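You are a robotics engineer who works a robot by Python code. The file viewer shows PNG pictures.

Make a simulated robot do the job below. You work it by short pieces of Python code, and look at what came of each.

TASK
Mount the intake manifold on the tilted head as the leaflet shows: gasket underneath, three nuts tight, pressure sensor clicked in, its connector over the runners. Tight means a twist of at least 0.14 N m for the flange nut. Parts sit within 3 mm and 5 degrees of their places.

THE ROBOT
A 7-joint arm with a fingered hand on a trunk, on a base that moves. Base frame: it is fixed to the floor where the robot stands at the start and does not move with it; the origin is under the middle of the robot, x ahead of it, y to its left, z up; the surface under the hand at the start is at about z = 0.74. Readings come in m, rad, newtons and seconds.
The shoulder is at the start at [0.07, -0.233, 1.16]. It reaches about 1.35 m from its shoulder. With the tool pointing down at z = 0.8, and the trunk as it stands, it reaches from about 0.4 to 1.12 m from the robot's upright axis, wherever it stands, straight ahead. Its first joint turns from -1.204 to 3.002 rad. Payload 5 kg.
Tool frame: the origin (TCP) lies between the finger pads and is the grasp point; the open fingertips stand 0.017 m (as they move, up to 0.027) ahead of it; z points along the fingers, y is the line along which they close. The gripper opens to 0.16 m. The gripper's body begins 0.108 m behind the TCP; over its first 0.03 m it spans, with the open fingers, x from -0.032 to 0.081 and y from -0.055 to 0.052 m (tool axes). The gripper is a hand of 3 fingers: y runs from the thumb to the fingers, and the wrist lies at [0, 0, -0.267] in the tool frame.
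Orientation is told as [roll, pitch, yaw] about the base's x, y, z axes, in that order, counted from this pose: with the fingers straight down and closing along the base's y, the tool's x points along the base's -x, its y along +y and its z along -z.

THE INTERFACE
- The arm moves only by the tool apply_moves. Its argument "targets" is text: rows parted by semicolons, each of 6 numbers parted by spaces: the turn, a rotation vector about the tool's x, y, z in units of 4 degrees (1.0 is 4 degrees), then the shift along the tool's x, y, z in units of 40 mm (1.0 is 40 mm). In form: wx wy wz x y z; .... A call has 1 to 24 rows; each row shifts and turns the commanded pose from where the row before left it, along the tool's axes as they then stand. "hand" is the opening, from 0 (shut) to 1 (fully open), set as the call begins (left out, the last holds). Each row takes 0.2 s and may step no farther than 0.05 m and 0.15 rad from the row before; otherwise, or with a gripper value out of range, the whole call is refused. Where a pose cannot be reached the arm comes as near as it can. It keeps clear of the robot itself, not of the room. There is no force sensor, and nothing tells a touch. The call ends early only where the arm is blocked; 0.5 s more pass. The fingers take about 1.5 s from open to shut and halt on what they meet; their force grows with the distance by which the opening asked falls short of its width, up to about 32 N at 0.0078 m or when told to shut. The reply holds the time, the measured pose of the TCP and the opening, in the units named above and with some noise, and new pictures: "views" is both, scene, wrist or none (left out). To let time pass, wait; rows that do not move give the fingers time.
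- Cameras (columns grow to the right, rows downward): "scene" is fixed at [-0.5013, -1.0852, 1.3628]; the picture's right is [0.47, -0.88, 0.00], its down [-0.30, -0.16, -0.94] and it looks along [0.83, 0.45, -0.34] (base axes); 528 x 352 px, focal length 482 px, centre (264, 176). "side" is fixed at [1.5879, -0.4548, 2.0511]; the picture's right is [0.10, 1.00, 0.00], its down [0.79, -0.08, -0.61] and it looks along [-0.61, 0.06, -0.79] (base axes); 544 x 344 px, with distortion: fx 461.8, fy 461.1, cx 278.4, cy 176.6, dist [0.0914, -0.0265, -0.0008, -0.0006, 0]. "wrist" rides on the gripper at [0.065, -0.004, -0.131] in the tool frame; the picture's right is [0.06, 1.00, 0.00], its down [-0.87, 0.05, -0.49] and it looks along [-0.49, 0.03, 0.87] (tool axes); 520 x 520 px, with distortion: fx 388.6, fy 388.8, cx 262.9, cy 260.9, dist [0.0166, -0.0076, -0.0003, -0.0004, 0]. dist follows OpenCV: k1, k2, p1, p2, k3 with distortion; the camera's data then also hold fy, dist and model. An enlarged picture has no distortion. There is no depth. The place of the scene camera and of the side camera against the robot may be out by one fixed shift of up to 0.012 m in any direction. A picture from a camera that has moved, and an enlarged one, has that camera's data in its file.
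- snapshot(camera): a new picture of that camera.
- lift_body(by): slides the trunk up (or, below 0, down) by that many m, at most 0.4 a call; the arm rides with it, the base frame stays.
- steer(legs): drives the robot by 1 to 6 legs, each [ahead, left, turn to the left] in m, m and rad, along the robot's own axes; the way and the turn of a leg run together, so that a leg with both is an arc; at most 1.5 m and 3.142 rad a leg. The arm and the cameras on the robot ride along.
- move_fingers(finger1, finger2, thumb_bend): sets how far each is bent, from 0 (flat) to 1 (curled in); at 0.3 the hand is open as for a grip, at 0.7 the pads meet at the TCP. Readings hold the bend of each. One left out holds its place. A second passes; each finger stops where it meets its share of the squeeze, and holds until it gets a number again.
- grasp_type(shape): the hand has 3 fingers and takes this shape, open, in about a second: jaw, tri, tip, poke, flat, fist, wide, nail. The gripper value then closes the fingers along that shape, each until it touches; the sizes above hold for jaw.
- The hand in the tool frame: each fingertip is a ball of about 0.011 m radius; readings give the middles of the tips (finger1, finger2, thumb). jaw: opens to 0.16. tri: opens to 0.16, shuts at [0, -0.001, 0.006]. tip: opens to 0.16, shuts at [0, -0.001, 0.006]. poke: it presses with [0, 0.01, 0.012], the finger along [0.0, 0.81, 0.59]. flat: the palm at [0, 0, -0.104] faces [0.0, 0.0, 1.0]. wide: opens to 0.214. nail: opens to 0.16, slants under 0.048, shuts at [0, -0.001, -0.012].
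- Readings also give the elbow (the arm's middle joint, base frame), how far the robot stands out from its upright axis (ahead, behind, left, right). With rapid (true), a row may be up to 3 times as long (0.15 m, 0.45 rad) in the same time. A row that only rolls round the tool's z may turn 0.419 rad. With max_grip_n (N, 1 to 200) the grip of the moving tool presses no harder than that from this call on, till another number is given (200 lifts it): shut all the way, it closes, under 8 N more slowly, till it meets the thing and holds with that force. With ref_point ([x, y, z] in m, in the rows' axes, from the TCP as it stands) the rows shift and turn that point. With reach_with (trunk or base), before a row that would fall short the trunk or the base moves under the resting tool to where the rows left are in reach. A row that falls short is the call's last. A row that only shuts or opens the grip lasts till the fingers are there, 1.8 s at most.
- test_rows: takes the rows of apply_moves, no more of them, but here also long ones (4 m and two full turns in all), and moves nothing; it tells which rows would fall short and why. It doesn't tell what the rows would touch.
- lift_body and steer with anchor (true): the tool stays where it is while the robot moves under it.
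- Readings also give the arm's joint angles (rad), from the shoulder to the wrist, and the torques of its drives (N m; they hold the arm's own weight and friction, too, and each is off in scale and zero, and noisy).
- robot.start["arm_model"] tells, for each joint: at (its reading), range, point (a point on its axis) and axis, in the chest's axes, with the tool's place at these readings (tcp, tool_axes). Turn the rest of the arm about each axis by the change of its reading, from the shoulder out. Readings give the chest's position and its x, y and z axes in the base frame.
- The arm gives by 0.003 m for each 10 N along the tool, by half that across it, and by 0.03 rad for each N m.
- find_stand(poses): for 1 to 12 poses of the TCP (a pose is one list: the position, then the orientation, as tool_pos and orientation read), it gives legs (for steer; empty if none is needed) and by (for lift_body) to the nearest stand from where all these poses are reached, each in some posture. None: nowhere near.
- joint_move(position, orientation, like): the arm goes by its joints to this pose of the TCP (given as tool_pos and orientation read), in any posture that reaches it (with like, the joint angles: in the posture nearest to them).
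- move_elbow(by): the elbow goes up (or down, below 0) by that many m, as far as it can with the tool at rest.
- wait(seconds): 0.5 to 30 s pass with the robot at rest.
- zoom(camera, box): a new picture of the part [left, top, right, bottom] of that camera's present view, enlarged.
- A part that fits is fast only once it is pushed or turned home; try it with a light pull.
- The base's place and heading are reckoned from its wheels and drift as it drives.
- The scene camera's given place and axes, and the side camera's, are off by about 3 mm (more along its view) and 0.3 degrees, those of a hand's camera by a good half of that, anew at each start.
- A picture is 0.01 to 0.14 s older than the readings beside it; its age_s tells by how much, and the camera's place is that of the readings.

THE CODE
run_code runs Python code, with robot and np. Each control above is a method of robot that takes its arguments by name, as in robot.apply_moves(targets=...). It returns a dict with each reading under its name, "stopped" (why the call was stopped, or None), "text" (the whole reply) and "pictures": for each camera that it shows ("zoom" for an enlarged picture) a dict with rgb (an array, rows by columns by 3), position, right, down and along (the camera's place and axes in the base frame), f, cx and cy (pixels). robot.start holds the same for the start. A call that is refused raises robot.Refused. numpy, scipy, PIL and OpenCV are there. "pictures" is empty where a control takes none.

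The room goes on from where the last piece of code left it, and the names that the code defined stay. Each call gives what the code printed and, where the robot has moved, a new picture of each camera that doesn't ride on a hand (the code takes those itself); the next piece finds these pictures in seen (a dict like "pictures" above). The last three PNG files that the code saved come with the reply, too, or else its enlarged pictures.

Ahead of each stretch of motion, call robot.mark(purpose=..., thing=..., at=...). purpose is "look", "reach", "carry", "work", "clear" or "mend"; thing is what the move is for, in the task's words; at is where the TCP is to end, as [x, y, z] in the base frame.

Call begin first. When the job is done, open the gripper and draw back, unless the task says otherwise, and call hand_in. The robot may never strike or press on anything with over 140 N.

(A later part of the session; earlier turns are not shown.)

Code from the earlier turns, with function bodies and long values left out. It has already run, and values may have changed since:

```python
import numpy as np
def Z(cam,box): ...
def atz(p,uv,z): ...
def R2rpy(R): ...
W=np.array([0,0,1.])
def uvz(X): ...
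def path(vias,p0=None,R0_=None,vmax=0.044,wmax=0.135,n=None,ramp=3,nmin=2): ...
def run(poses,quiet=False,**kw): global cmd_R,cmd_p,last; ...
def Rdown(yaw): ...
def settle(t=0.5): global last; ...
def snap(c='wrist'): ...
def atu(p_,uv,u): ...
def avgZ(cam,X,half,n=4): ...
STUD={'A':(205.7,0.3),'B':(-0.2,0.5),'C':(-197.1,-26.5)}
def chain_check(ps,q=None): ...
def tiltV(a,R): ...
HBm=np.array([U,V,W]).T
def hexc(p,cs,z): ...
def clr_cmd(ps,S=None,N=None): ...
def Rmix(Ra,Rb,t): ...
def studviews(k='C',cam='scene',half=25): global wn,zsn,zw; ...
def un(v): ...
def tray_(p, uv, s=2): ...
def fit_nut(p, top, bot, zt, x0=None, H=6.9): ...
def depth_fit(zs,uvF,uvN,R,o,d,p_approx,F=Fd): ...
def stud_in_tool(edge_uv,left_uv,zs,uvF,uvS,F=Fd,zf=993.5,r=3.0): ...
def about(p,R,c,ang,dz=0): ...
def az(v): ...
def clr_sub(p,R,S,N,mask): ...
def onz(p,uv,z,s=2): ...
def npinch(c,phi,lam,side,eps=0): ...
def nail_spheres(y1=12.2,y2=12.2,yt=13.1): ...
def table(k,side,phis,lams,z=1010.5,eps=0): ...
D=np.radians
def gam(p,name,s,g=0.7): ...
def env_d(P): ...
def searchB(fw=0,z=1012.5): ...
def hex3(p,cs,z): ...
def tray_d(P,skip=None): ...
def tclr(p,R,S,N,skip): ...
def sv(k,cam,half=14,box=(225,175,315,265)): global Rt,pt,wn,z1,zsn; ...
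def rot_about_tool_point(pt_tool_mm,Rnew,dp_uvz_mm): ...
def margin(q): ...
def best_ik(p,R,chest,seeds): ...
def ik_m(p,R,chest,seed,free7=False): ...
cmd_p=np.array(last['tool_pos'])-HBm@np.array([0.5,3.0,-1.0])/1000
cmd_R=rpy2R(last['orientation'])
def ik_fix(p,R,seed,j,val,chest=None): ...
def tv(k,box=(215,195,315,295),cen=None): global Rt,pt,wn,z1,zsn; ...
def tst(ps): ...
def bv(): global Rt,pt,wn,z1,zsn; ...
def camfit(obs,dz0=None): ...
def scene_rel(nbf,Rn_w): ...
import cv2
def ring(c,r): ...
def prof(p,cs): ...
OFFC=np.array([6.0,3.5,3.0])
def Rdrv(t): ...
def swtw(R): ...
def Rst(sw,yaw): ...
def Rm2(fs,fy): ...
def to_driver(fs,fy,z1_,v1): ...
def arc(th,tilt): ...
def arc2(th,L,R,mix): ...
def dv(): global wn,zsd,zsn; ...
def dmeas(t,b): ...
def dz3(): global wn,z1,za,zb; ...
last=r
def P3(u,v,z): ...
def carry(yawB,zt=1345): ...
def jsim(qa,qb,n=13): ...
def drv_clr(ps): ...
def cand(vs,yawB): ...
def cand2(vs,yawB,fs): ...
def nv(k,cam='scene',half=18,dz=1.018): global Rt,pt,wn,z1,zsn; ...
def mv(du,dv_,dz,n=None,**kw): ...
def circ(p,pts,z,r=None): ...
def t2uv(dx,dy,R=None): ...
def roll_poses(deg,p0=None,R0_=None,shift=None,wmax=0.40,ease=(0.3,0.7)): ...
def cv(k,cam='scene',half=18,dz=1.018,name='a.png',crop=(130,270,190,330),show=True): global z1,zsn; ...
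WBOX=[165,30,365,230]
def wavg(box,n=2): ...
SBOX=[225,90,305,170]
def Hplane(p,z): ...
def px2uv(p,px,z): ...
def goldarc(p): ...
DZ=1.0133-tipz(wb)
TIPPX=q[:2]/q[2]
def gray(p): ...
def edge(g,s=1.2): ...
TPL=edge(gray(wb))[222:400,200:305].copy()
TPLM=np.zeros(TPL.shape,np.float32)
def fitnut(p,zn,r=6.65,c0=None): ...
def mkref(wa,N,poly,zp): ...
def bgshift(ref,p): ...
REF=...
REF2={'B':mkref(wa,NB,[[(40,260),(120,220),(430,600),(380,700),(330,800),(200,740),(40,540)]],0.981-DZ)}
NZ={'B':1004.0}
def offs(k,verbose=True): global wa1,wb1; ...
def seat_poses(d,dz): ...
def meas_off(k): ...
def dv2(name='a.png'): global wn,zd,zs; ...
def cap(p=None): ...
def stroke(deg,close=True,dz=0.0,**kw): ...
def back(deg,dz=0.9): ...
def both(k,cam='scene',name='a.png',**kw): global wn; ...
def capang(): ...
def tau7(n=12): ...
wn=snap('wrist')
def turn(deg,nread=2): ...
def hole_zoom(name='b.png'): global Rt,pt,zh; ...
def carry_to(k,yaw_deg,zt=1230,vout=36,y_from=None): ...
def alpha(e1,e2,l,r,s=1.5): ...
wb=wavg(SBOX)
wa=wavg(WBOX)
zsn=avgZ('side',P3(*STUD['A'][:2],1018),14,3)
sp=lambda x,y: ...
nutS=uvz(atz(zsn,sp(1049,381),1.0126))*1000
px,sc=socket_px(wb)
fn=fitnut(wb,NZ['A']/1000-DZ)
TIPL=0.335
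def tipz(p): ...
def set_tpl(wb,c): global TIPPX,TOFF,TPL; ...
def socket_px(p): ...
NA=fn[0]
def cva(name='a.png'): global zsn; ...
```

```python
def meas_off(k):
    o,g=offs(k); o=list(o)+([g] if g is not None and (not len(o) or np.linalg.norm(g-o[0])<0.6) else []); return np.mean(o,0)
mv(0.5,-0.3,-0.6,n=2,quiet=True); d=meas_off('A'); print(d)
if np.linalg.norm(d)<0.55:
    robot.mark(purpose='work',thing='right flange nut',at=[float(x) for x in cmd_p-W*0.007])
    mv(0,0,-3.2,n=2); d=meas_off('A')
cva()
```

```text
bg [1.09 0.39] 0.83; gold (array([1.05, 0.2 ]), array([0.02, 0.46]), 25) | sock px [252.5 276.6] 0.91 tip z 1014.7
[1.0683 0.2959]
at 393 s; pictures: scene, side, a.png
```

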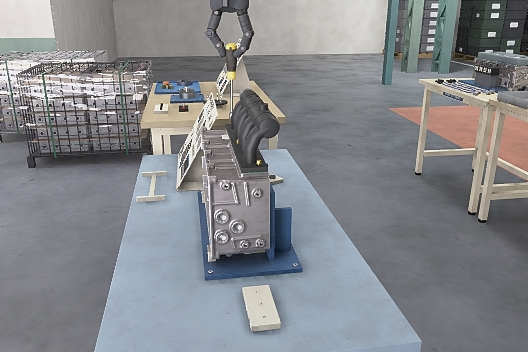

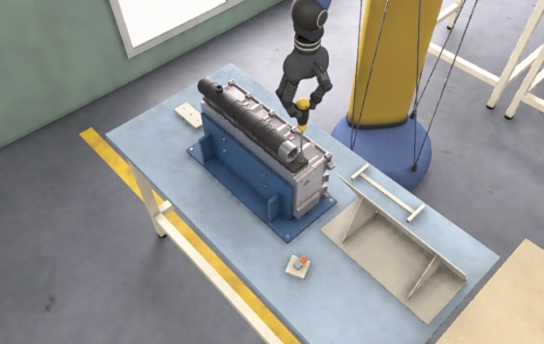

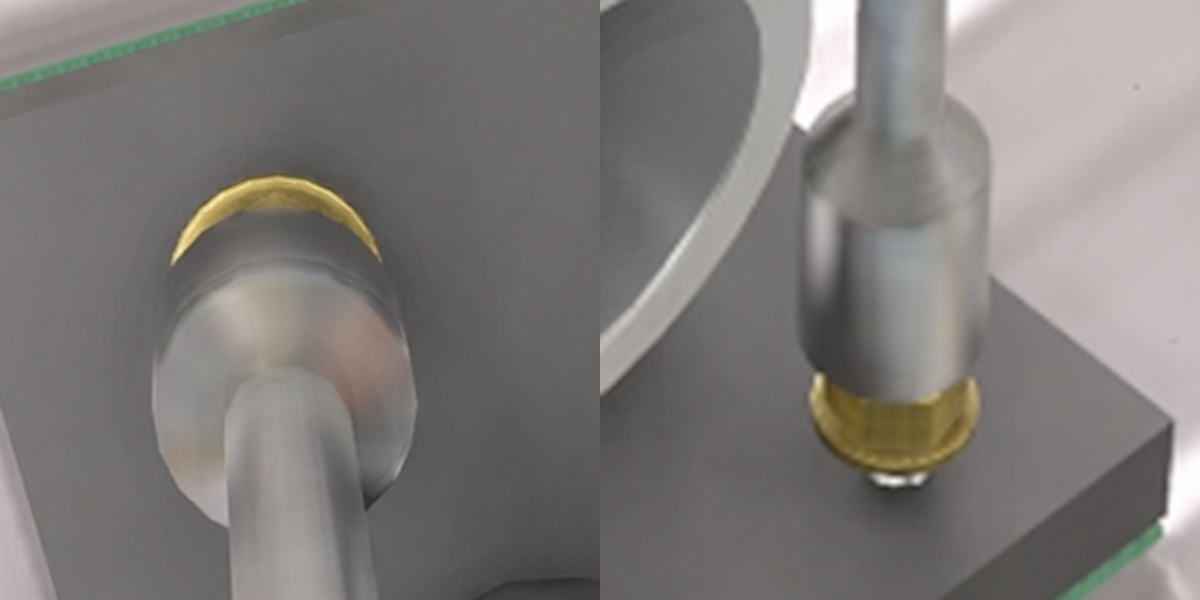

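```python
mv(0.9,0.1,-0.3,n=2,quiet=True); d=meas_off('A'); print(d)
if np.linalg.norm(d)<0.55:
    robot.mark(purpose='work',thing='right flange nut',at=[float(x) for x in cmd_p-W*0.007])
    mv(0,0,-3.2,n=2); d=meas_off('A')
cva()
```

```text
bg [0.22 0.43] 0.81; gold (array([0.23, 0.35]), array([0.02, 0.16]), 16) | sock px [252.6 273.7] 0.88 tip z 1013.5
[0.2252 0.3881]
t 394.3 stopped None uvz [ 0.1986 -0.0047  1.2109] rpy [   0.11    0.17 -161.98] w 0.0228 | err mm [ 0.11  3.19 -1.  ] deg [-0.06 -0.2   0.02]
   q [-0.766, 2.429, 0.211, 1.662, -0.766, 0.504, -2.709] elbow [0.3486, -0.3395, 1.8126] trunk [-0.921, 0.019]
   tips [[0.0151, 0.022, 0.0068], [-0.015, 0.0213, 0.0059], [-0.0001, -0.0225, 0.0052]] tau [43.36, 21.05, 11.88, -8.81, 0.3, -0.34, 0.1]
 bg [0.55 0.12] 0.79; gold None | sock px [252.2 270.5] 0.82 tip z 1008.8
at 394 s; pictures: scene, side, a.png
```

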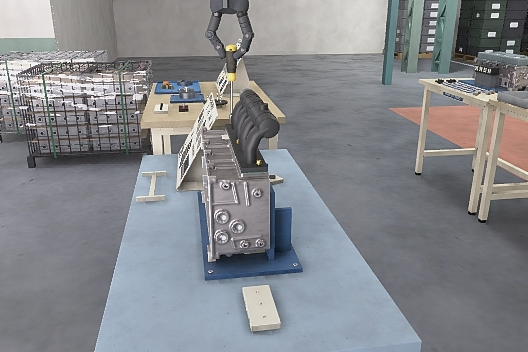

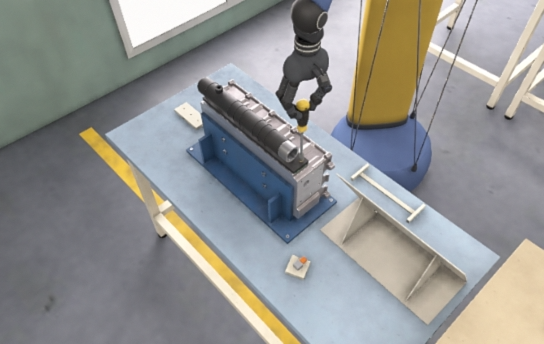

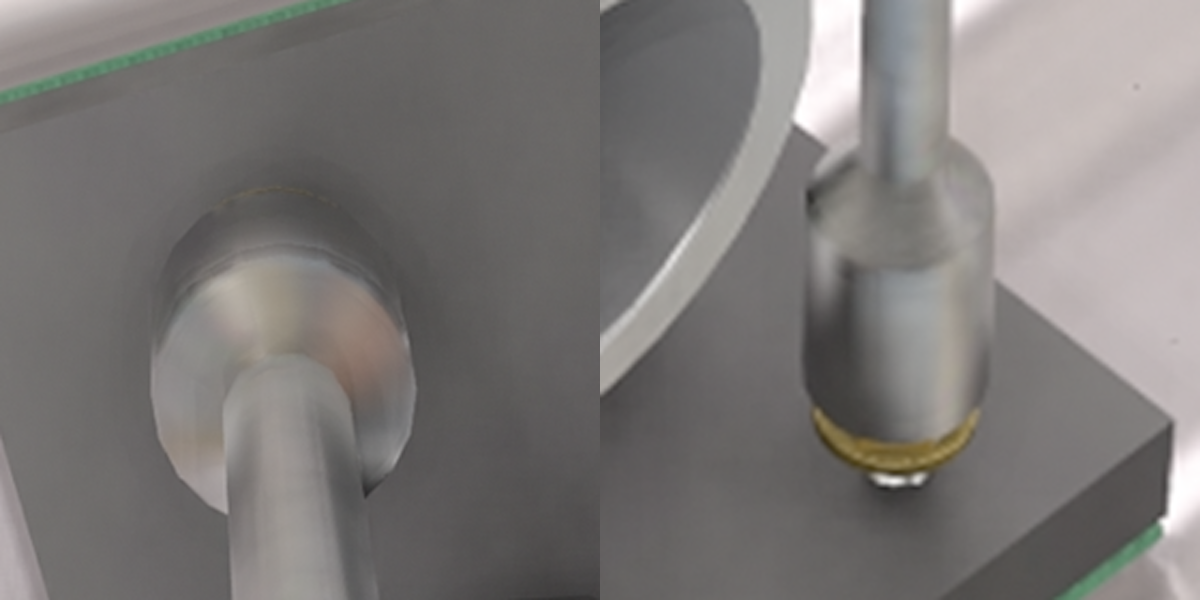

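```python
sh=cmd_R@np.array([0.9,-1.0,0])/1000
p1=cmd_p+sh-W*0.0036
ps=[(cmd_p+sh*0.3-W*0.002,cmd_R)]+roll_poses(337.5,p0=p1)
t=tst(ps); print(t); assert t.startswith('every')
run(ps); print(cap())
def bothA():
    global wn,zsn
    wn=snap('wrist'); a=cv2.resize(wn['rgb'][100:380,130:410].astype(np.float32),(420,420),interpolation=cv2.INTER_CUBIC)
    z_=avgZ('side',P3(*STUD['A'][:2],1018),14,2); b=cv2.resize(z_['rgb'][120:260,202:342].astype(np.float32),(420,420),interpolation=cv2.INTER_CUBIC)
    z_=avgZ('scene',P3(*STUD['A'][:2],1006),12,2); c=cv2.resize(z_['rgb'][106:246,194:334].astype(np.float32),(420,420),interpolation=cv2.INTER_CUBIC)
    return np.clip(np.concatenate([a,b,c],1),0,255)
ims=[bothA()]
back(337.5,dz=0.6); ims.append(bothA())
c_,a_=cap()
if np.linalg.norm(c_)<5 and 6500<a_<9000:
    stroke(337.5); ims.append(bothA())
gam({'rgb':np.concatenate(ims,0)},'a.png',1,0.75)
```

```text
every row is in reach
t 398.5 stopped None uvz [ 0.2001 -0.0023  1.2085] rpy [   0.     -0.29 -139.17] w 0.0219 | err mm [0.38 4.95 0.2 ] deg [-0.19  0.22  0.33]
   q [-0.948, 2.21, 0.663, 1.609, -1.176, 0.332, 3.002] elbow [0.3335, -0.4123, 1.7141] trunk [-0.921, 0.019]
   tips [[0.0151, 0.022, 0.0068], [-0.0153, 0.0225, 0.0073], [-0.0001, -0.0225, 0.0052]] tau [42.09, 19.61, 16.66, -4.41, 0.09, -0.03, 0.1]
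(array([2.6, 1. ]), 7550)
back t 403.6 None yaw -161.9 err [ 0.5  2.2 -0.2] q [-0.754, 2.506, 0.103, 1.672, -0.63, 0.534, -2.646] cap (array([ 2.1, -2.3]), 7404)
stroke t 408.8 None yaw -139.6 w 0.0222 err [1.6 4.4 1.4] q [-0.976, 2.192, 0.719, 1.602, -1.216, 0.312, 2.993] tau7 0.13 cap (array([2. , 0.7]), 7658)
at 409 s; pictures: scene, side, a.png
```

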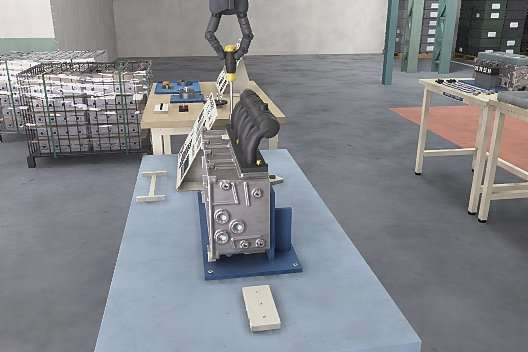

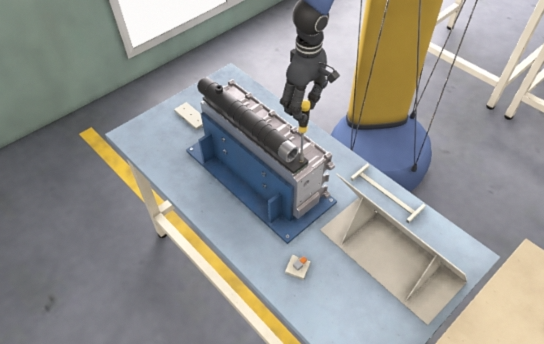

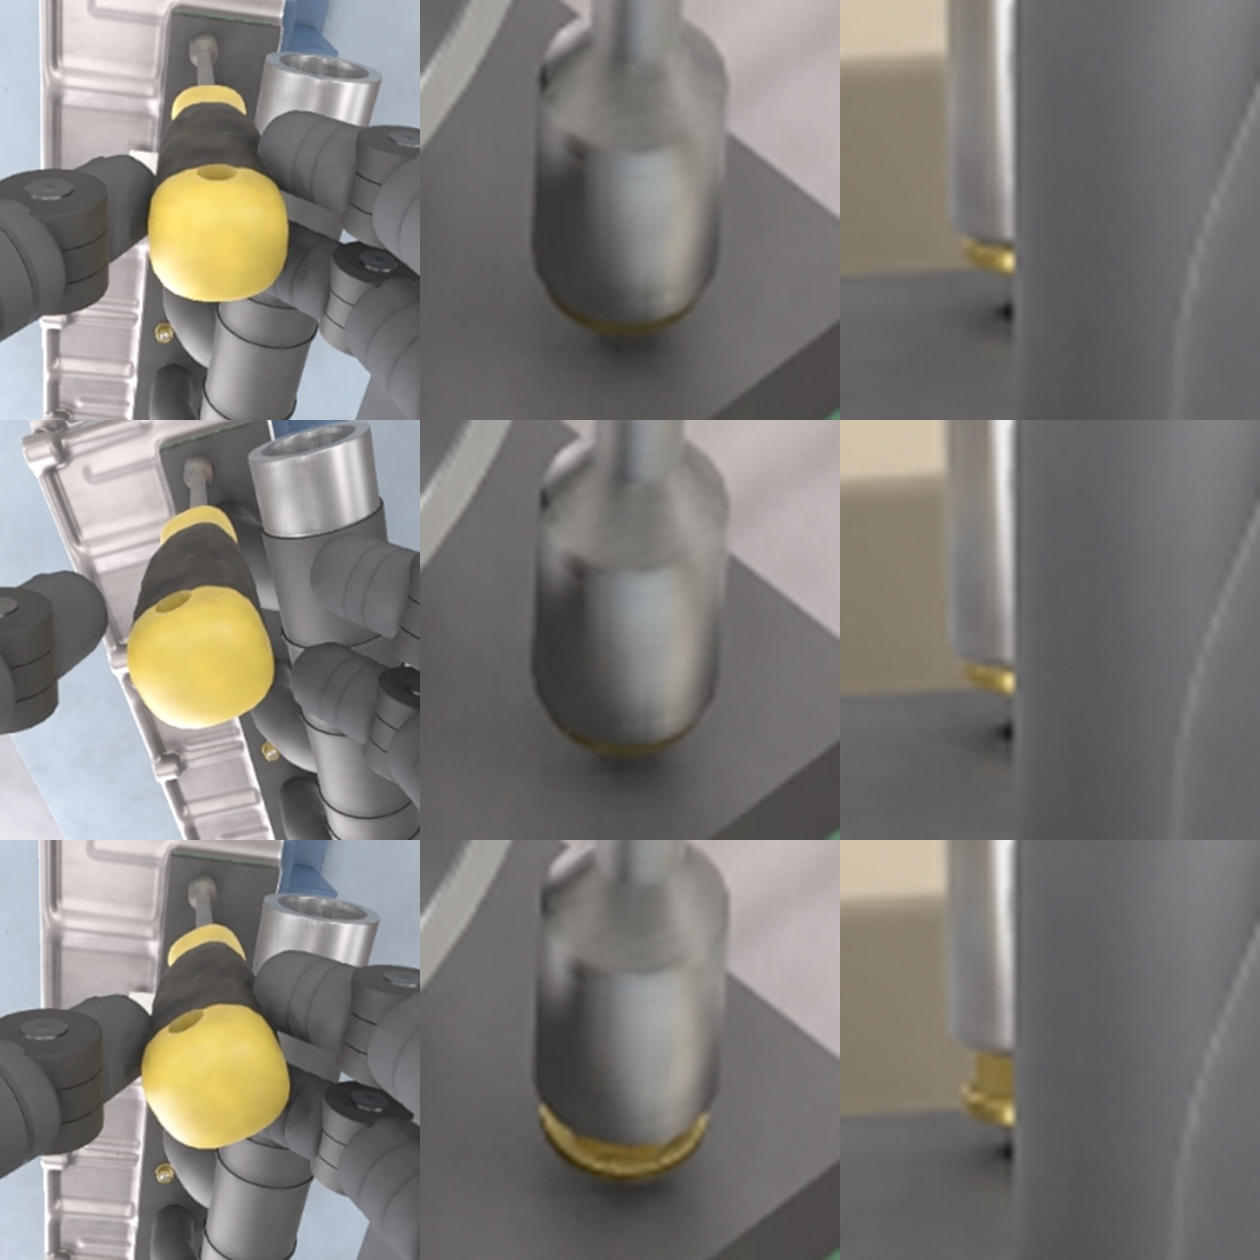

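```python
def stroke(deg,dz=1.2,grip=10,close=True):
    rp=roll_poses(deg); n=len(rp)
    ps=([(cmd_p,cmd_R)] if close else [])+[(p_-W*dz/1000*(i+1)/n,R_) for i,(p_,R_) in enumerate(rp)]
    t=tst(ps); assert t.startswith('every'),t
    kw=dict(hand=0,max_grip_n=grip) if close else {}
    run(ps,quiet=True,rapid=True,**kw); r=last
    print('stroke t',r['clock'],r['stopped'],'yaw',round(np.degrees(r['orientation'][2]),1),'w',r['width'],'err',np.round((uvz(np.array(r['tool_pos']))-uvz(cmd_p))*1e3,1),'q',r['joint angles'],'tau7',r['joint torques'][6],'cap',cap())
ims=[]
for i in range(3):
    back(345 if i==0 else 337.5,dz=1.0 if i==0 else -0.25)
    c_,a_=cap()
    if np.linalg.norm(c_)>5 or not 6500<a_<9000: print('handle off'); ims.append(bothA()); break
    stroke(337.5); ims.append(bothA())
gam({'rgb':np.concatenate(ims,0)},'a.png',1,0.75)
```

```text
back t 413.9 None yaw -154.1 err [ 2.1  1.3 -0.3] q [-0.757, 2.499, 0.112, 1.67, -0.635, 0.532, -2.784] cap (array([ 1.6, -1.9]), 7210)
stroke t 419.0 None yaw -132.1 w 0.0217 err [ 0.5  2.9 -0.3] q [-0.981, 2.192, 0.717, 1.599, -1.21, 0.316, 2.862] tau7 0.26 cap (array([0.7, 1.3]), 7606)
back t 424.2 None yaw -154.4 err [ 0.3  3.5 -0.7] q [-0.759, 2.501, 0.11, 1.669, -0.635, 0.539, -2.779] cap (array([ 2. , -1.7]), 7294)
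stroke t 429.3 None yaw -132.0 w 0.0192 err [-0.1  3.3 -0.9] q [-0.981, 2.192, 0.716, 1.6, -1.208, 0.312, 2.861] tau7 0.18 cap (array([0.5, 1.2]), 7560)
back t 434.6 None yaw -154.4 err [ 2.6  2.  -1.4] q [-0.763, 2.505, 0.11, 1.667, -0.63, 0.538, -2.779] cap (array([ 1.1, -2.4]), 7140)
stroke t 439.8 None yaw -132.1 w 0.0221 err [-0.3  2.6 -1.3] q [-0.977, 2.19, 0.71, 1.604, -1.199, 0.312, 2.868] tau7 0.0 cap (array([0.2, 0.6]), 7466)
at 440 s; pictures: scene, side, a.png
```

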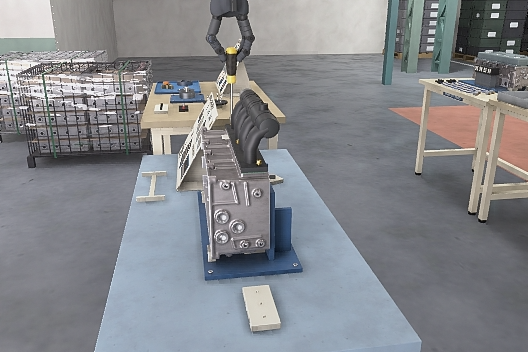

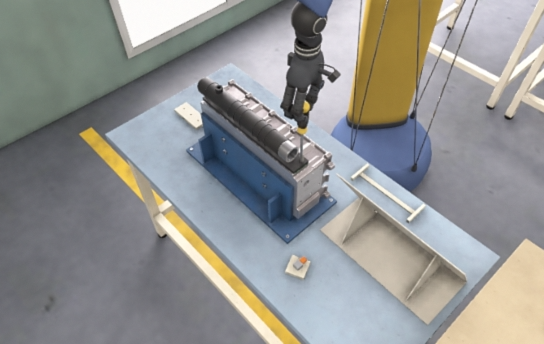

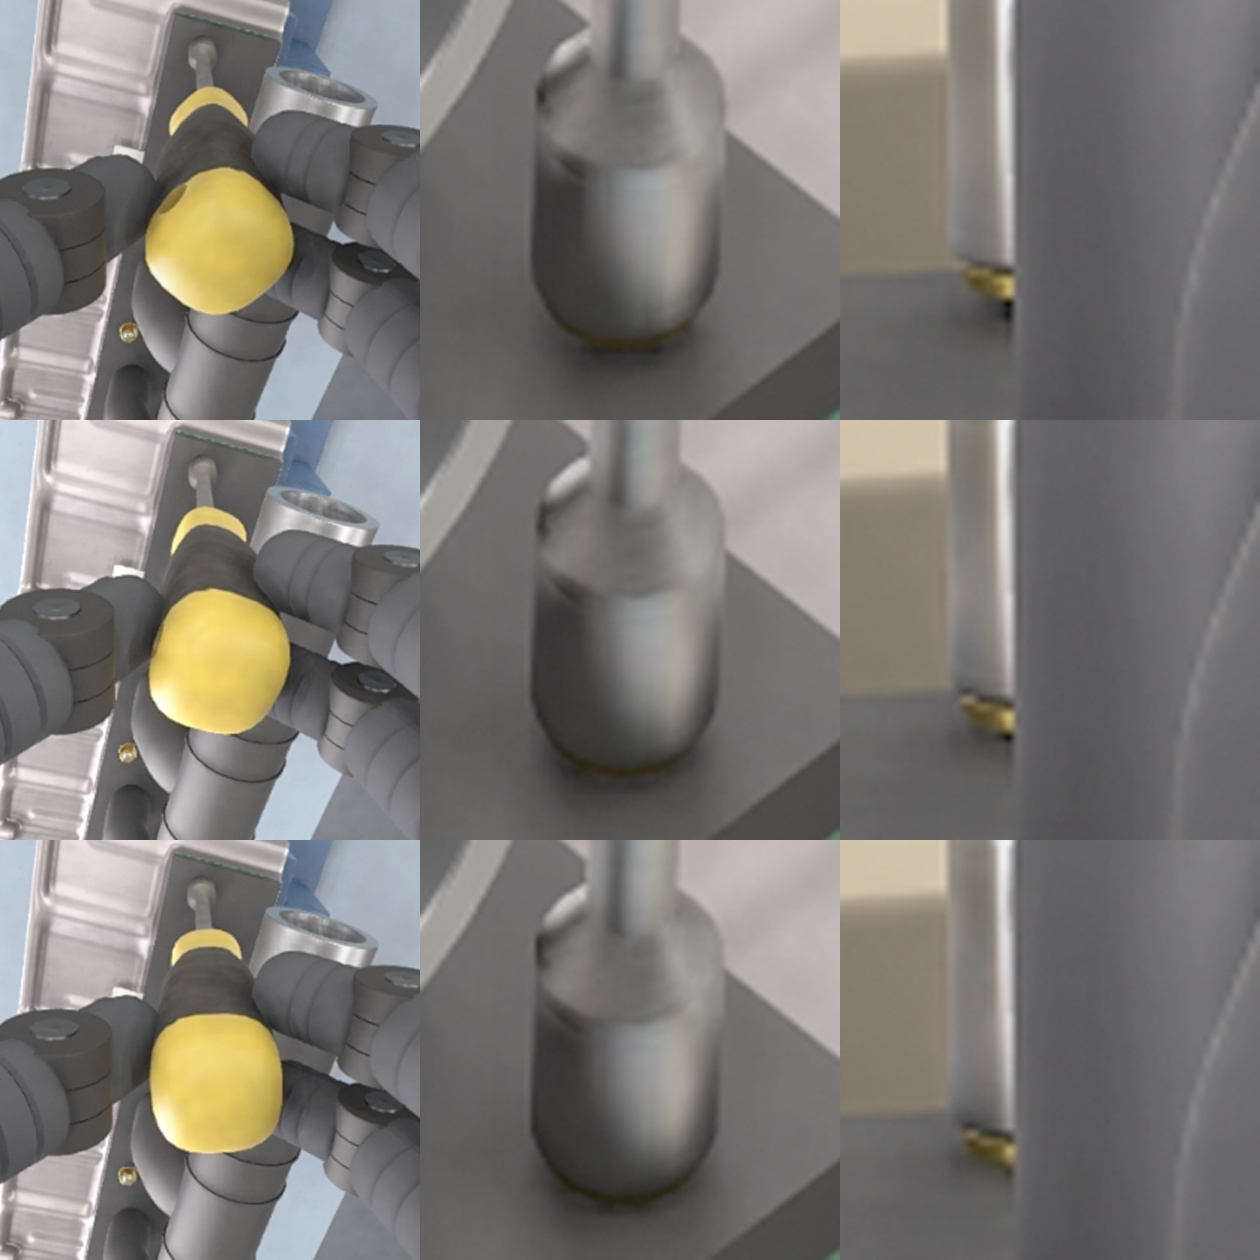

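```python
def lag():
    return float((np.degrees(last['orientation'][2]-R2rpy(cmd_R)[2])+180)%360-180)
def tight(first,total=337.5,step=25):
    a0=capang()
    stroke(first,dz=0.5,grip=20); done=first
    print(' lag',round(lag(),2),'angle',a0,capang())
    while done<total-1:
        if last['joint torques'][6]>0.42 or lag()>0.85: break
        s=min(step,total-done); turn(s,nread=1); done+=s
    print('turned',done,[settle(0.5)['joint torques'][6] for _ in range(1)],round(lag(),2))
back(337.5,dz=-0.25)
c_,a_=cap(); assert np.linalg.norm(c_)<5
tight(195,total=270)
gam({'rgb':bothA()},'a.png',1,0.75)
```

```text
back t 444.8 None yaw -154.3 err [ 1.3  3.9 -2.3] q [-0.764, 2.508, 0.105, 1.669, -0.623, 0.534, -2.773] cap (array([ 0.8, -1.6]), 7345)
stroke t 448.3 None yaw 10.5 w 0.0197 err [ 1.2  4.1 -1. ] q [-0.949, 2.211, 0.651, 1.609, -1.154, 0.335, 0.393] tau7 0.3 cap (array([ 0.7, -0.4]), 7498)
 lag 0.04 angle (25.3, 0.51) (23.2, 0.673)
t 449.4 None yaw -14.2 lag 0.35 w 0.0192 q7 0.831 tau7 [0.34] handle angle 23.1 -> (24.5, 0.658) cap (array([ 1. , -0.6]), 7505) [[0.0153, 0.0149, 0.0062], [-0.0153, 0.0201, 0.0058], [-0.0002, -0.0221, 0.0043]]
t 450.5 None yaw -38.9 lag 0.6 w 0.0197 q7 1.262 tau7 [0.43] handle angle 24.5 -> (26.9, 0.658) cap (array([ 1.1, -0.4]), 7643) [[0.0153, 0.0149, 0.0062], [-0.0153, 0.0201, 0.0058], [-0.0002, -0.0221, 0.0043]]
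turned 245 [0.51] 0.77
at 451 s; pictures: scene, side, a.png
```

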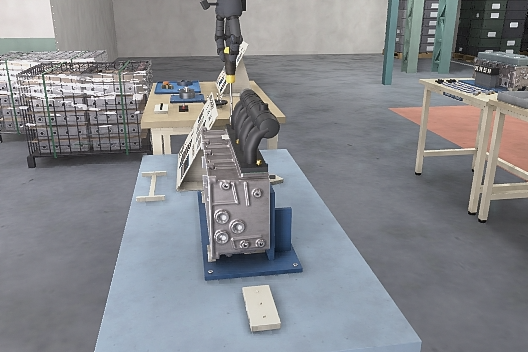

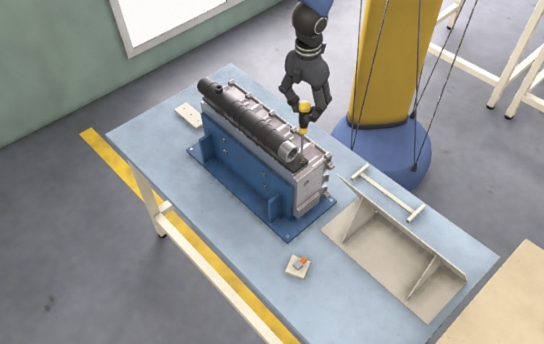

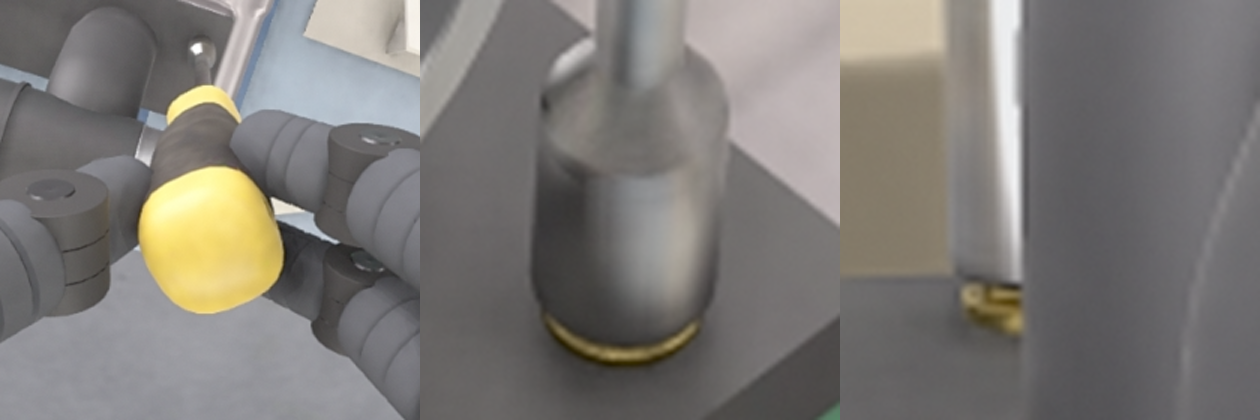

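```python
u0,v0,z0=uvz(cmd_p)*1000; print(u0,v0,z0)
ya=R2rpy(cmd_R)[2]; yb=D(162); u1,v1=STUD['C'][0]-6.8,STUD['C'][1]-6.0; zt=1229
f=lambda t:Rdown(ya+D(5)+(yb-ya-D(5))*t)
first=[(P3(u0,v0,z0+1),Rdown(ya+D(3))),(P3(u0,v0,z0+6),f(0)),(P3(u0,v0,z0+14),f(0)),(P3(u0,v0+1,z0+22),f(0))]
vias=[(P3(u0-8,v0+16,z0+34),f(0.06)),(P3(u0-55,38,zt+12),f(0.18)),(P3(0,42,zt+14),f(0.45)),(P3(-165,38,zt+12),f(0.76)),(P3(-208,8,zt+7),f(0.9)),(P3(u1,v1,zt),f(1))]
ps=first+path(vias,p0=first[-1][0],R0_=first[-1][1],vmax=0.04,wmax=0.25,ramp=2)
t=tst(ps); print(len(ps),t,drv_clr(ps)[4:],chain_check(ps)[-1]); assert t.startswith('every')
robot.mark(purpose='carry',thing='nut driver',at=[float(x) for x in ps[-1][0]])
run(ps,rapid=True,max_grip_n=10)
print(capang())
wb=wavg(SBOX); wa=wavg(WBOX); gam(wa,'a.png',2,0.8)
zsn=avgZ('scene',P3(*STUD['C'][:2],1020),14,3); zs=avgZ('scene',cmd_p+HBm@OFFC/1000,14,2)
a=cv2.resize(wb['rgb'][120:400,120:400],(700,700),interpolation=cv2.INTER_CUBIC); b=cv2.resize(zsn['rgb'][1:351,89:439].astype(np.float32),(700,700),interpolation=cv2.INTER_CUBIC)
gam({'rgb':np.clip(np.concatenate([a,b],1),0,255)},'b.png',1,0.7)
zd=avgZ('side',cmd_p+HBm@OFFC/1000,14,2)
gam({'rgb':np.concatenate([zs['rgb'][:344,89:439],zd['rgb'][:344,97:447]],1)},'c.png',2,0.9)
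```

```text
199.67880537995214 -7.25160361182727 1203.3500000000001
20 every row is in reach [('runner', 19), ('runner', 19), ('runner', 28), ('runner', 39), ('runner', 43), ('runner', 35), ('flange', 45), ('runner', 40), ('runner', 35), ('flange', 43), ('runner', 35), ('runner', 29), ('runner', 26), ('runner', 17), ('runner', 12), ('runner', 12)] [ 0.0798  2.0376 -0.5285  1.7722 -1.0522  0.3694 -2.6791  0.    ]
t 456.5 stopped None uvz [-0.202  -0.0297  1.2289] rpy [  0.29   0.   161.75] w 0.0204 | err mm [ 1.9   2.81 -0.1 ] deg [-0.27  0.09 -0.25]
   q [0.087, 2.044, -0.527, 1.796, -1.054, 0.358, -2.655] elbow [0.0389, -0.4807, 1.7731] trunk [-0.921, 0.019]
   tips [[0.0145, 0.0156, 0.0061], [-0.0153, 0.0185, 0.0048], [0.0001, -0.0232, 0.0056]] tau [16.85, 45.91, 16.09, -5.82, 0.11, -0.53, 0.29]
(22.0, 0.831)
at 456 s; pictures: scene, side, a.png, b.png, c.png
```

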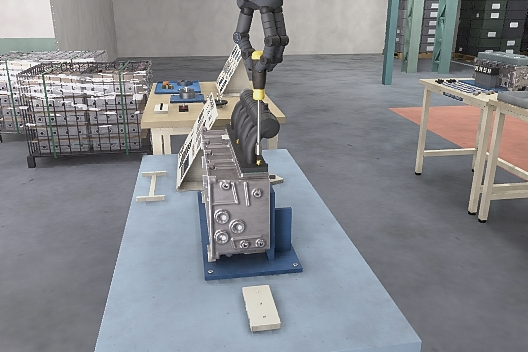

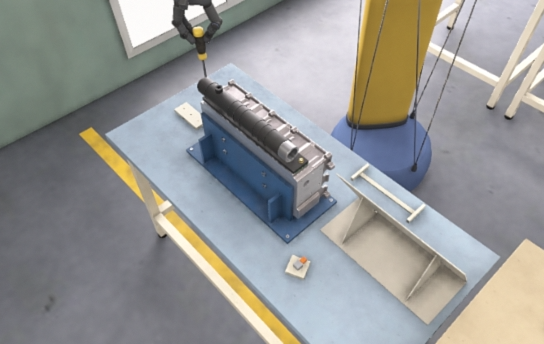

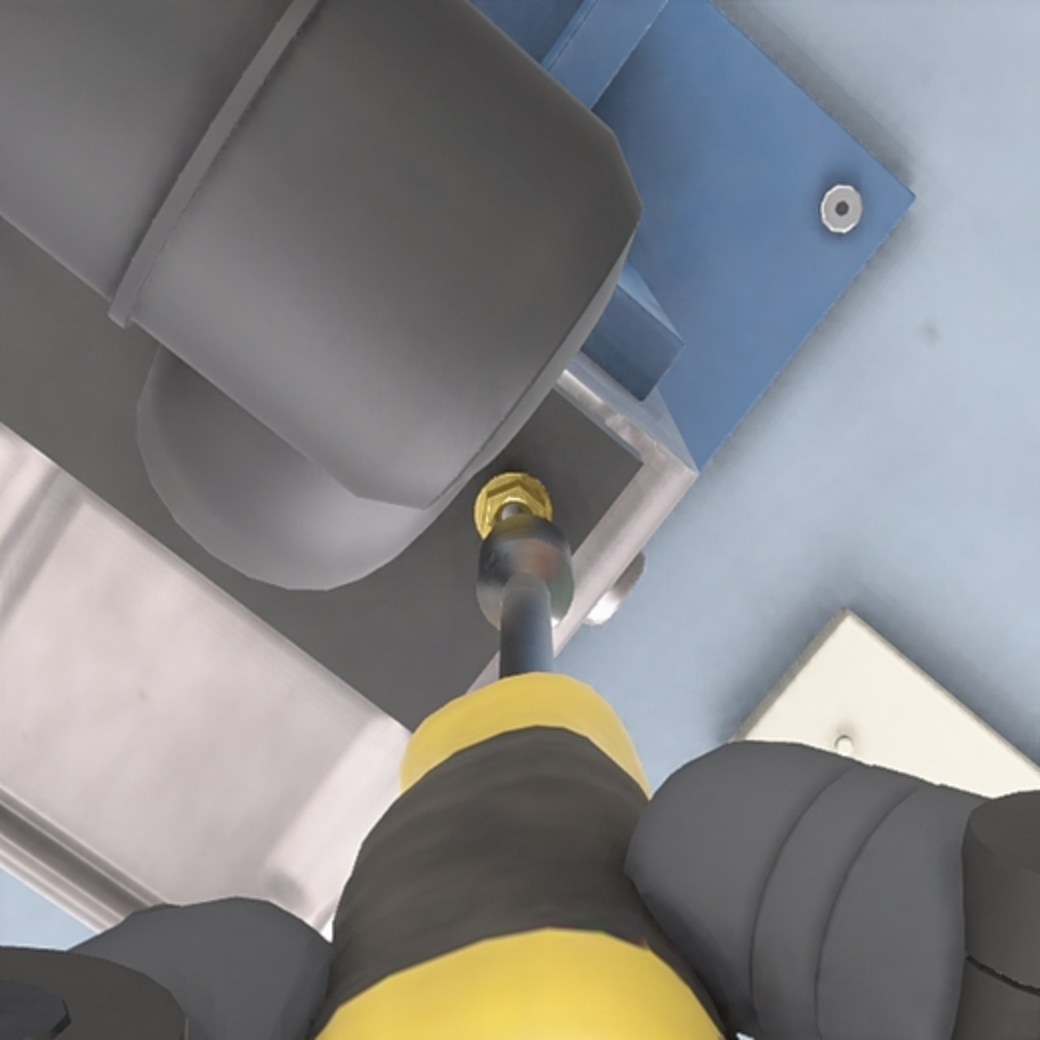

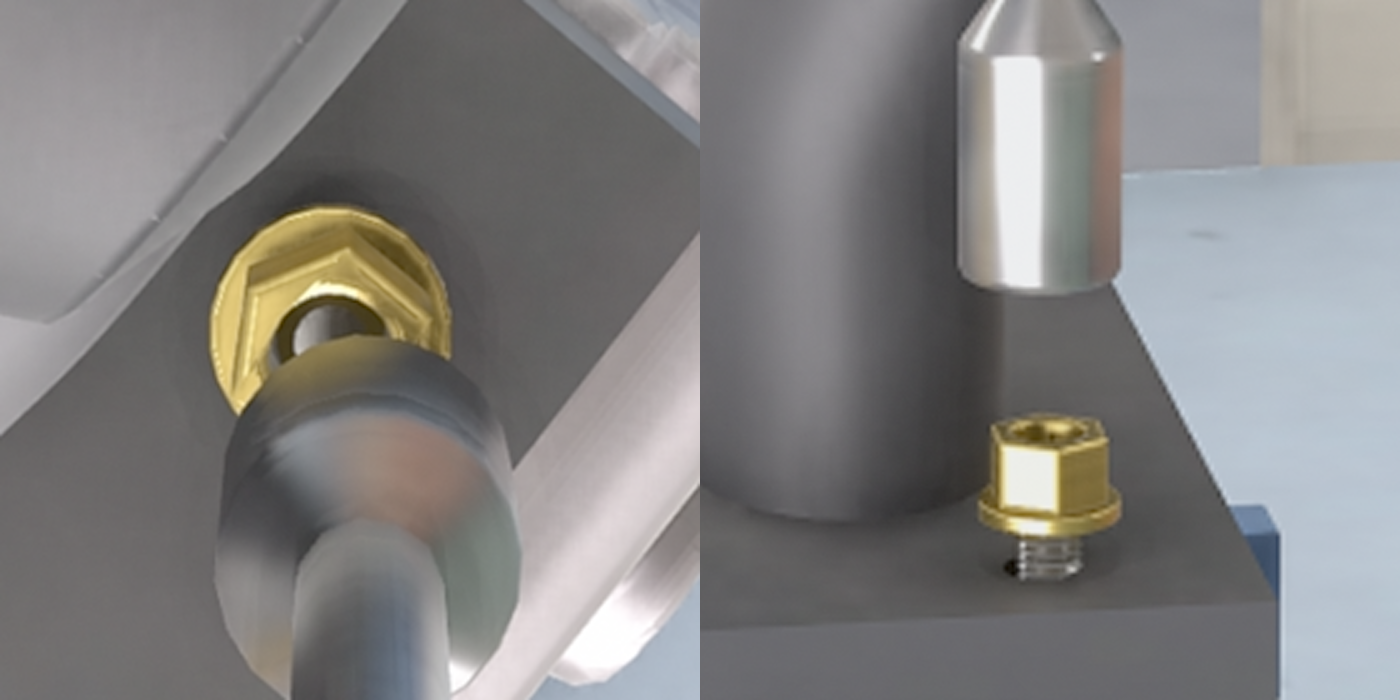

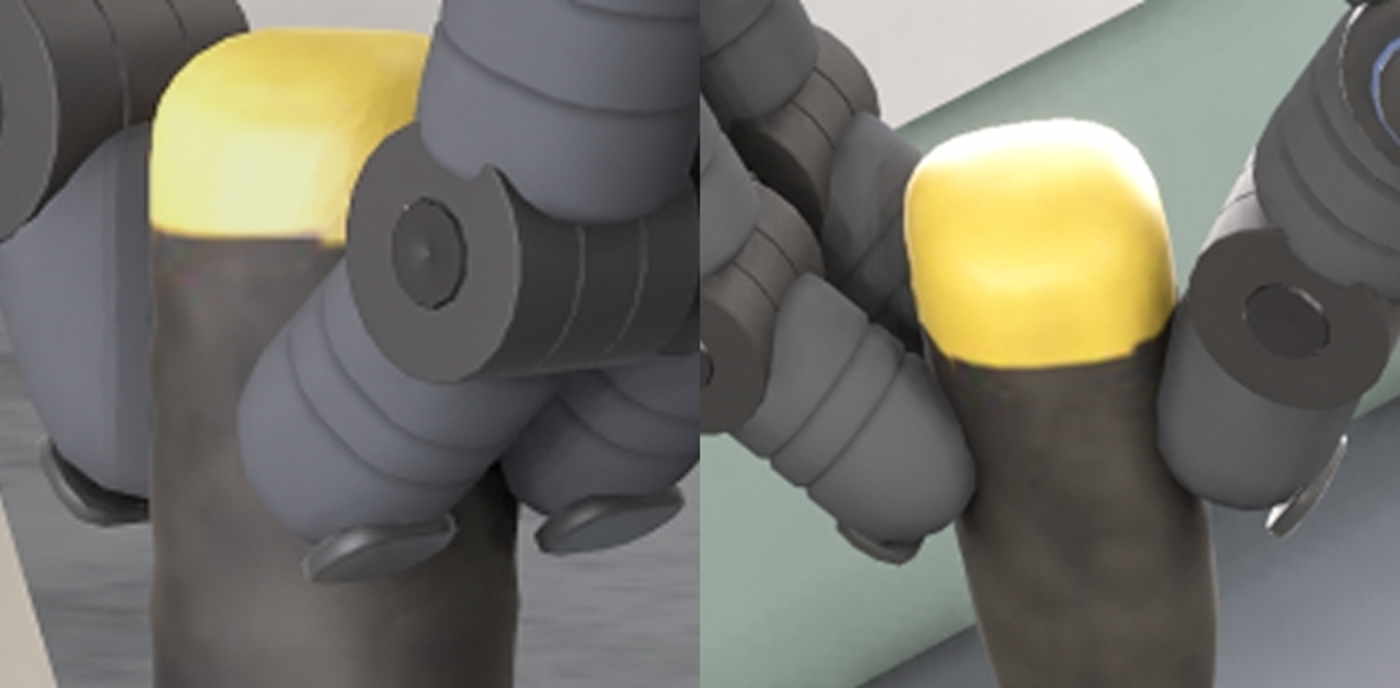

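```python
sp=lambda x,y:((x-700+0.5)/2-0.5+89,(y+0.5)/2-0.5+1)
nutS=uvz(atu(zsn,sp(1050,430),-0.1971))*1000; print('nut',nutS)
set_tpl(wb,(266.3,314.6)); NZ['C']=1004.8
for du in (0,-3,-5): print(du,uvz(atu(zsn,sp(1040,270),-0.1971+du/1000))*1000-nutS)
fn=fitnut(wb,NZ['C']/1000-DZ); print(fn)
for dzt in (-2,0,2):
    zt_=tipz(wb)+dzt/1000; tip=px2uv(wb,TIPPX,zt_)[0]; print(round((zt_+DZ)*1000,1),np.round(fn[0]-tip,2))
```

```text
nut [-197.1     -26.5304 1012.1868]
0 [ 0.      0.874  15.5392]
-3 [-3.      1.3056 16.4924]
-5 [-5.      1.5933 17.1278]
(array([-203.8635,  -30.4704]), array([0.04, 0.32]), 33)
1026.4 [ 3.71 -1.83]
1028.4 [ 3.43 -1.51]
1030.4 [ 3.15 -1.19]
at 456 s; pictures: none, as the robot has not moved
```

```python
TIPL=0.3342
REF['C']=mkref(wa,fn[0],[[(560,400),(590,395),(665,460),(600,545),(575,525),(620,462)],[(20,415),(400,700),(385,735),(5,450)]],0.999-DZ)
def cvc(name='a.png'):
    global zsn
    zsn=avgZ('scene',P3(*STUD['C'][:2],1020),14,3)
    a=cv2.resize(np.asarray(wb1['rgb'],np.float32)[160:440,120:400],(600,600),interpolation=cv2.INTER_CUBIC); b=cv2.resize(zsn['rgb'][110:310,164:364].astype(np.float32),(600,600),interpolation=cv2.INTER_CUBIC)
    gam({'rgb':np.clip(np.concatenate([a,b],1),0,255)},name,1,0.75)
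p_=cmd_p+HBm@np.array([3.2,-1.1,-14.9])/1000
robot.mark(purpose='carry',thing='nut driver',at=[float(x) for x in p_])
run(path([(p_,Rdown(D(164)))],n=3)); d=meas_off('C'); cvc()
```

```text
t 457.3 stopped None uvz [-0.2003 -0.0312  1.2123] rpy [ -0.17   0.06 163.81] w 0.0202 | err mm [ 0.41  2.36 -1.8 ] deg [ 0.15 -0.1  -0.19]
   q [0.075, 2.028, -0.532, 1.791, -1.035, 0.347, -2.693] elbow [0.0461, -0.4856, 1.7651] trunk [-0.921, 0.019]
   tips [[0.0145, 0.0156, 0.0061], [-0.0153, 0.0185, 0.0048], [0.0001, -0.0232, 0.0056]] tau [16.33, 46.09, 15.14, -7.06, 0.15, -0.22, 0.03]
 bg [ 2.33 -1.73] 0.97; gold (array([ 2.07, -1.55]), array([0.08, 0.29]), 25) | sock px [272.5 319.3] 0.37 tip z 1010.9
at 457 s; pictures: scene, side, a.png
```

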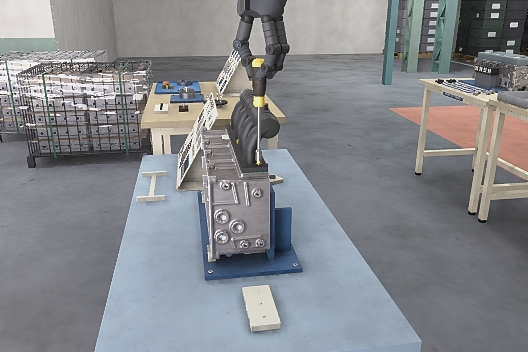

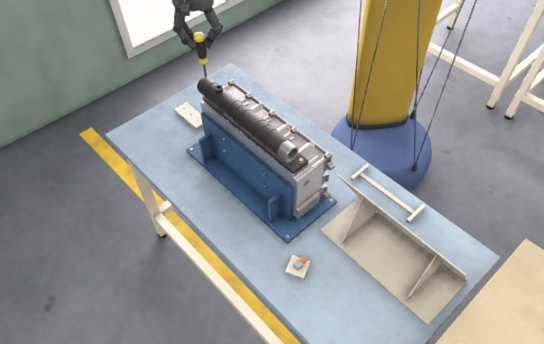

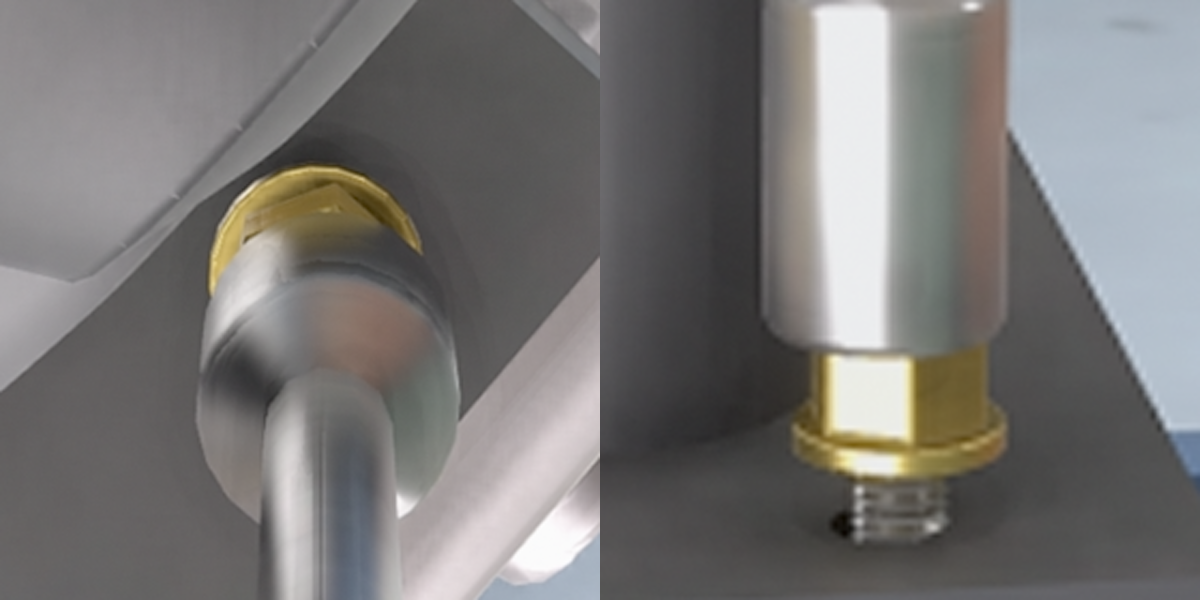

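```python
set_tpl(wb1,(272.5,321.2))
mv(1.6,-1.1,1.2,n=2,quiet=True); d=meas_off('C'); print(d); cvc()
```

```text
bg [-1.09 -1.01] 0.96; gold (array([-1.19, -0.86]), array([0.03, 0.3 ]), 15) | sock px [268.8 318.9] 0.78 tip z 1012.7
[-1.1409 -0.9312]
at 458 s; pictures: scene, side, a.png
```

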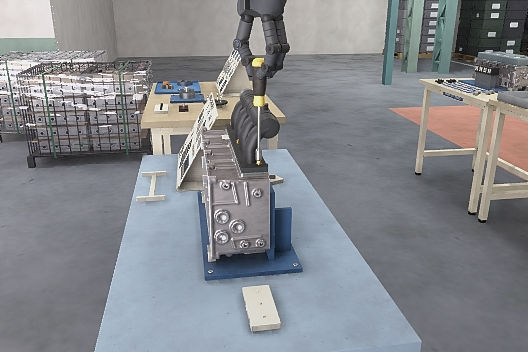

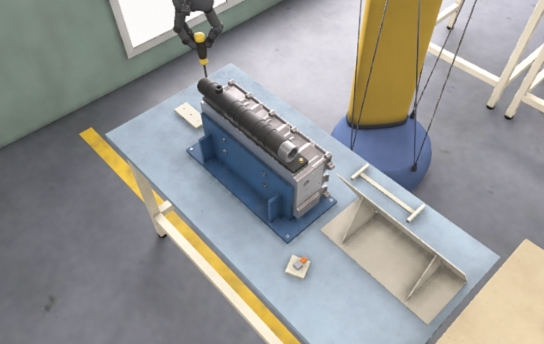

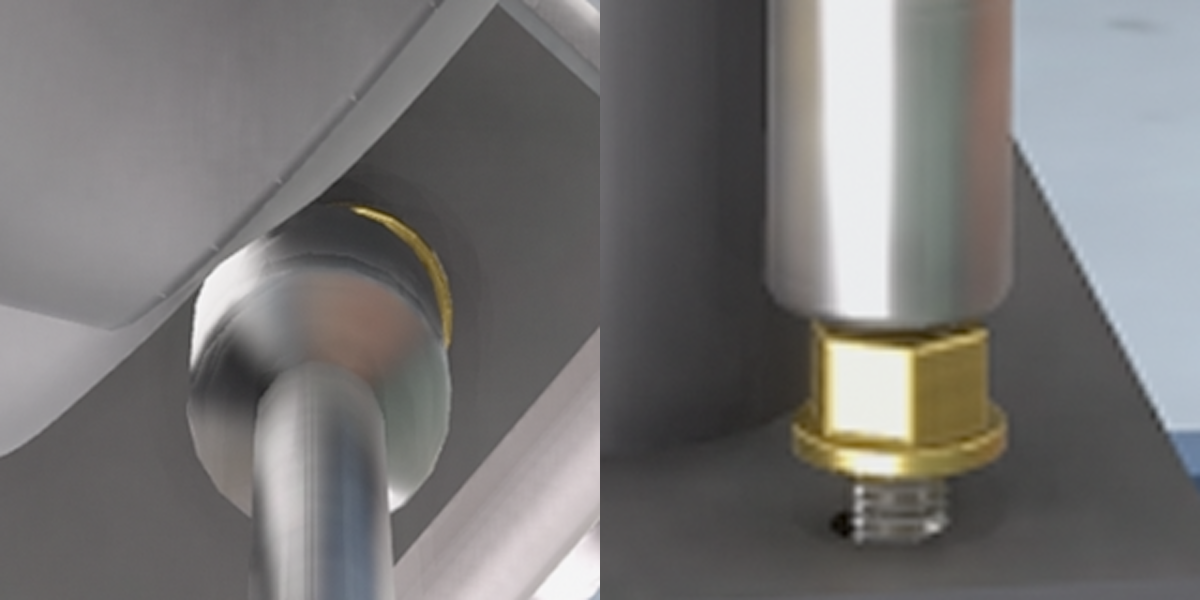

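```python
mv(-0.8,-0.4,-0.3,n=2,quiet=True); d=meas_off('C'); print(d)
if np.linalg.norm(d)<0.6:
    robot.mark(purpose='work',thing='left flange nut',at=[float(x) for x in cmd_p-W*0.007])
    mv(0,0,-3.2,n=2); d=meas_off('C')
cvc()
```

```text
bg [-1.41  1.15] 0.97; gold None | sock px [274.3 300.4] 0.7 tip z 1012.3
[-1.4086  1.1515]
at 459 s; pictures: scene, side, a.png
```

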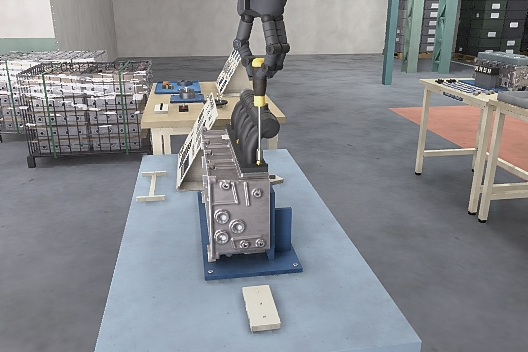

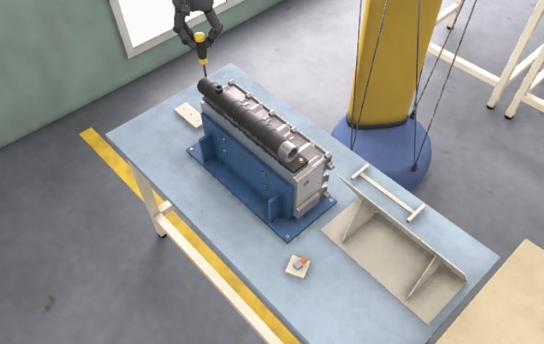

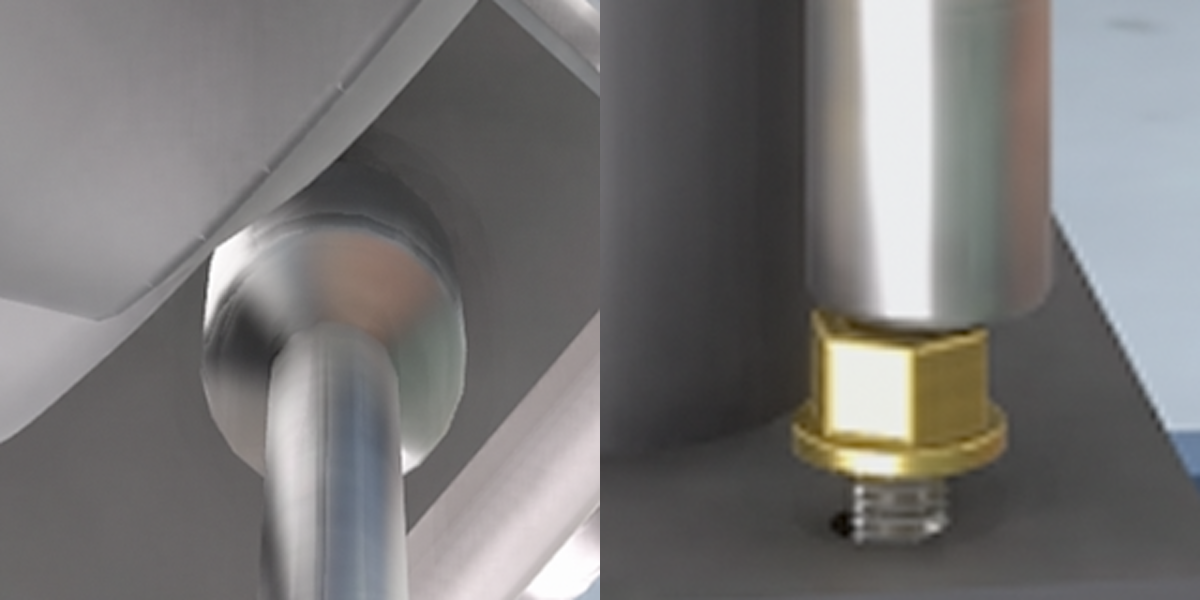

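```python
for i in range(3):
    z_=Z('wrist',SBOX); print(socket_px(z_),z_.get('age_s'))
for i in range(3):
    settle(0.5); z_=Z('wrist',SBOX); print(last['clock'],last['width'],last['fingertips'],socket_px(z_))
d=meas_off('C'); cvc(); wn=snap('wrist'); gam({'rgb':wn['rgb'][100:380,130:410]},'b.png',2.5,0.8)
```

```text
(array([274.2506, 300.4443]), 0.7038887739181519) 0.103
(array([274.2473, 300.4141]), 0.7044134736061096) 0.103
(array([274.2521, 300.426 ]), 0.7049312591552734) 0.103
459.3 0.0207 [[0.0145, 0.0156, 0.0061], [-0.0153, 0.0185, 0.0048], [0.0001, -0.0232, 0.0056]] (array([275.1883, 301.6983]), 0.6671729683876038)
459.8 0.0207 [[0.0145, 0.0156, 0.0061], [-0.0153, 0.0185, 0.0048], [0.0001, -0.0232, 0.0056]] (array([275.1849, 301.6843]), 0.6622995138168335)
460.3 0.0207 [[0.0145, 0.0156, 0.0061], [-0.0153, 0.0185, 0.0048], [0.0001, -0.0232, 0.0056]] (array([275.1635, 301.6298]), 0.6667184233665466)
 bg [-0.87  1.8 ] 0.97; gold None | sock px [275.2 301.6] 0.67 tip z 1012.2
at 460 s; pictures: scene, side, a.png, b.png
```

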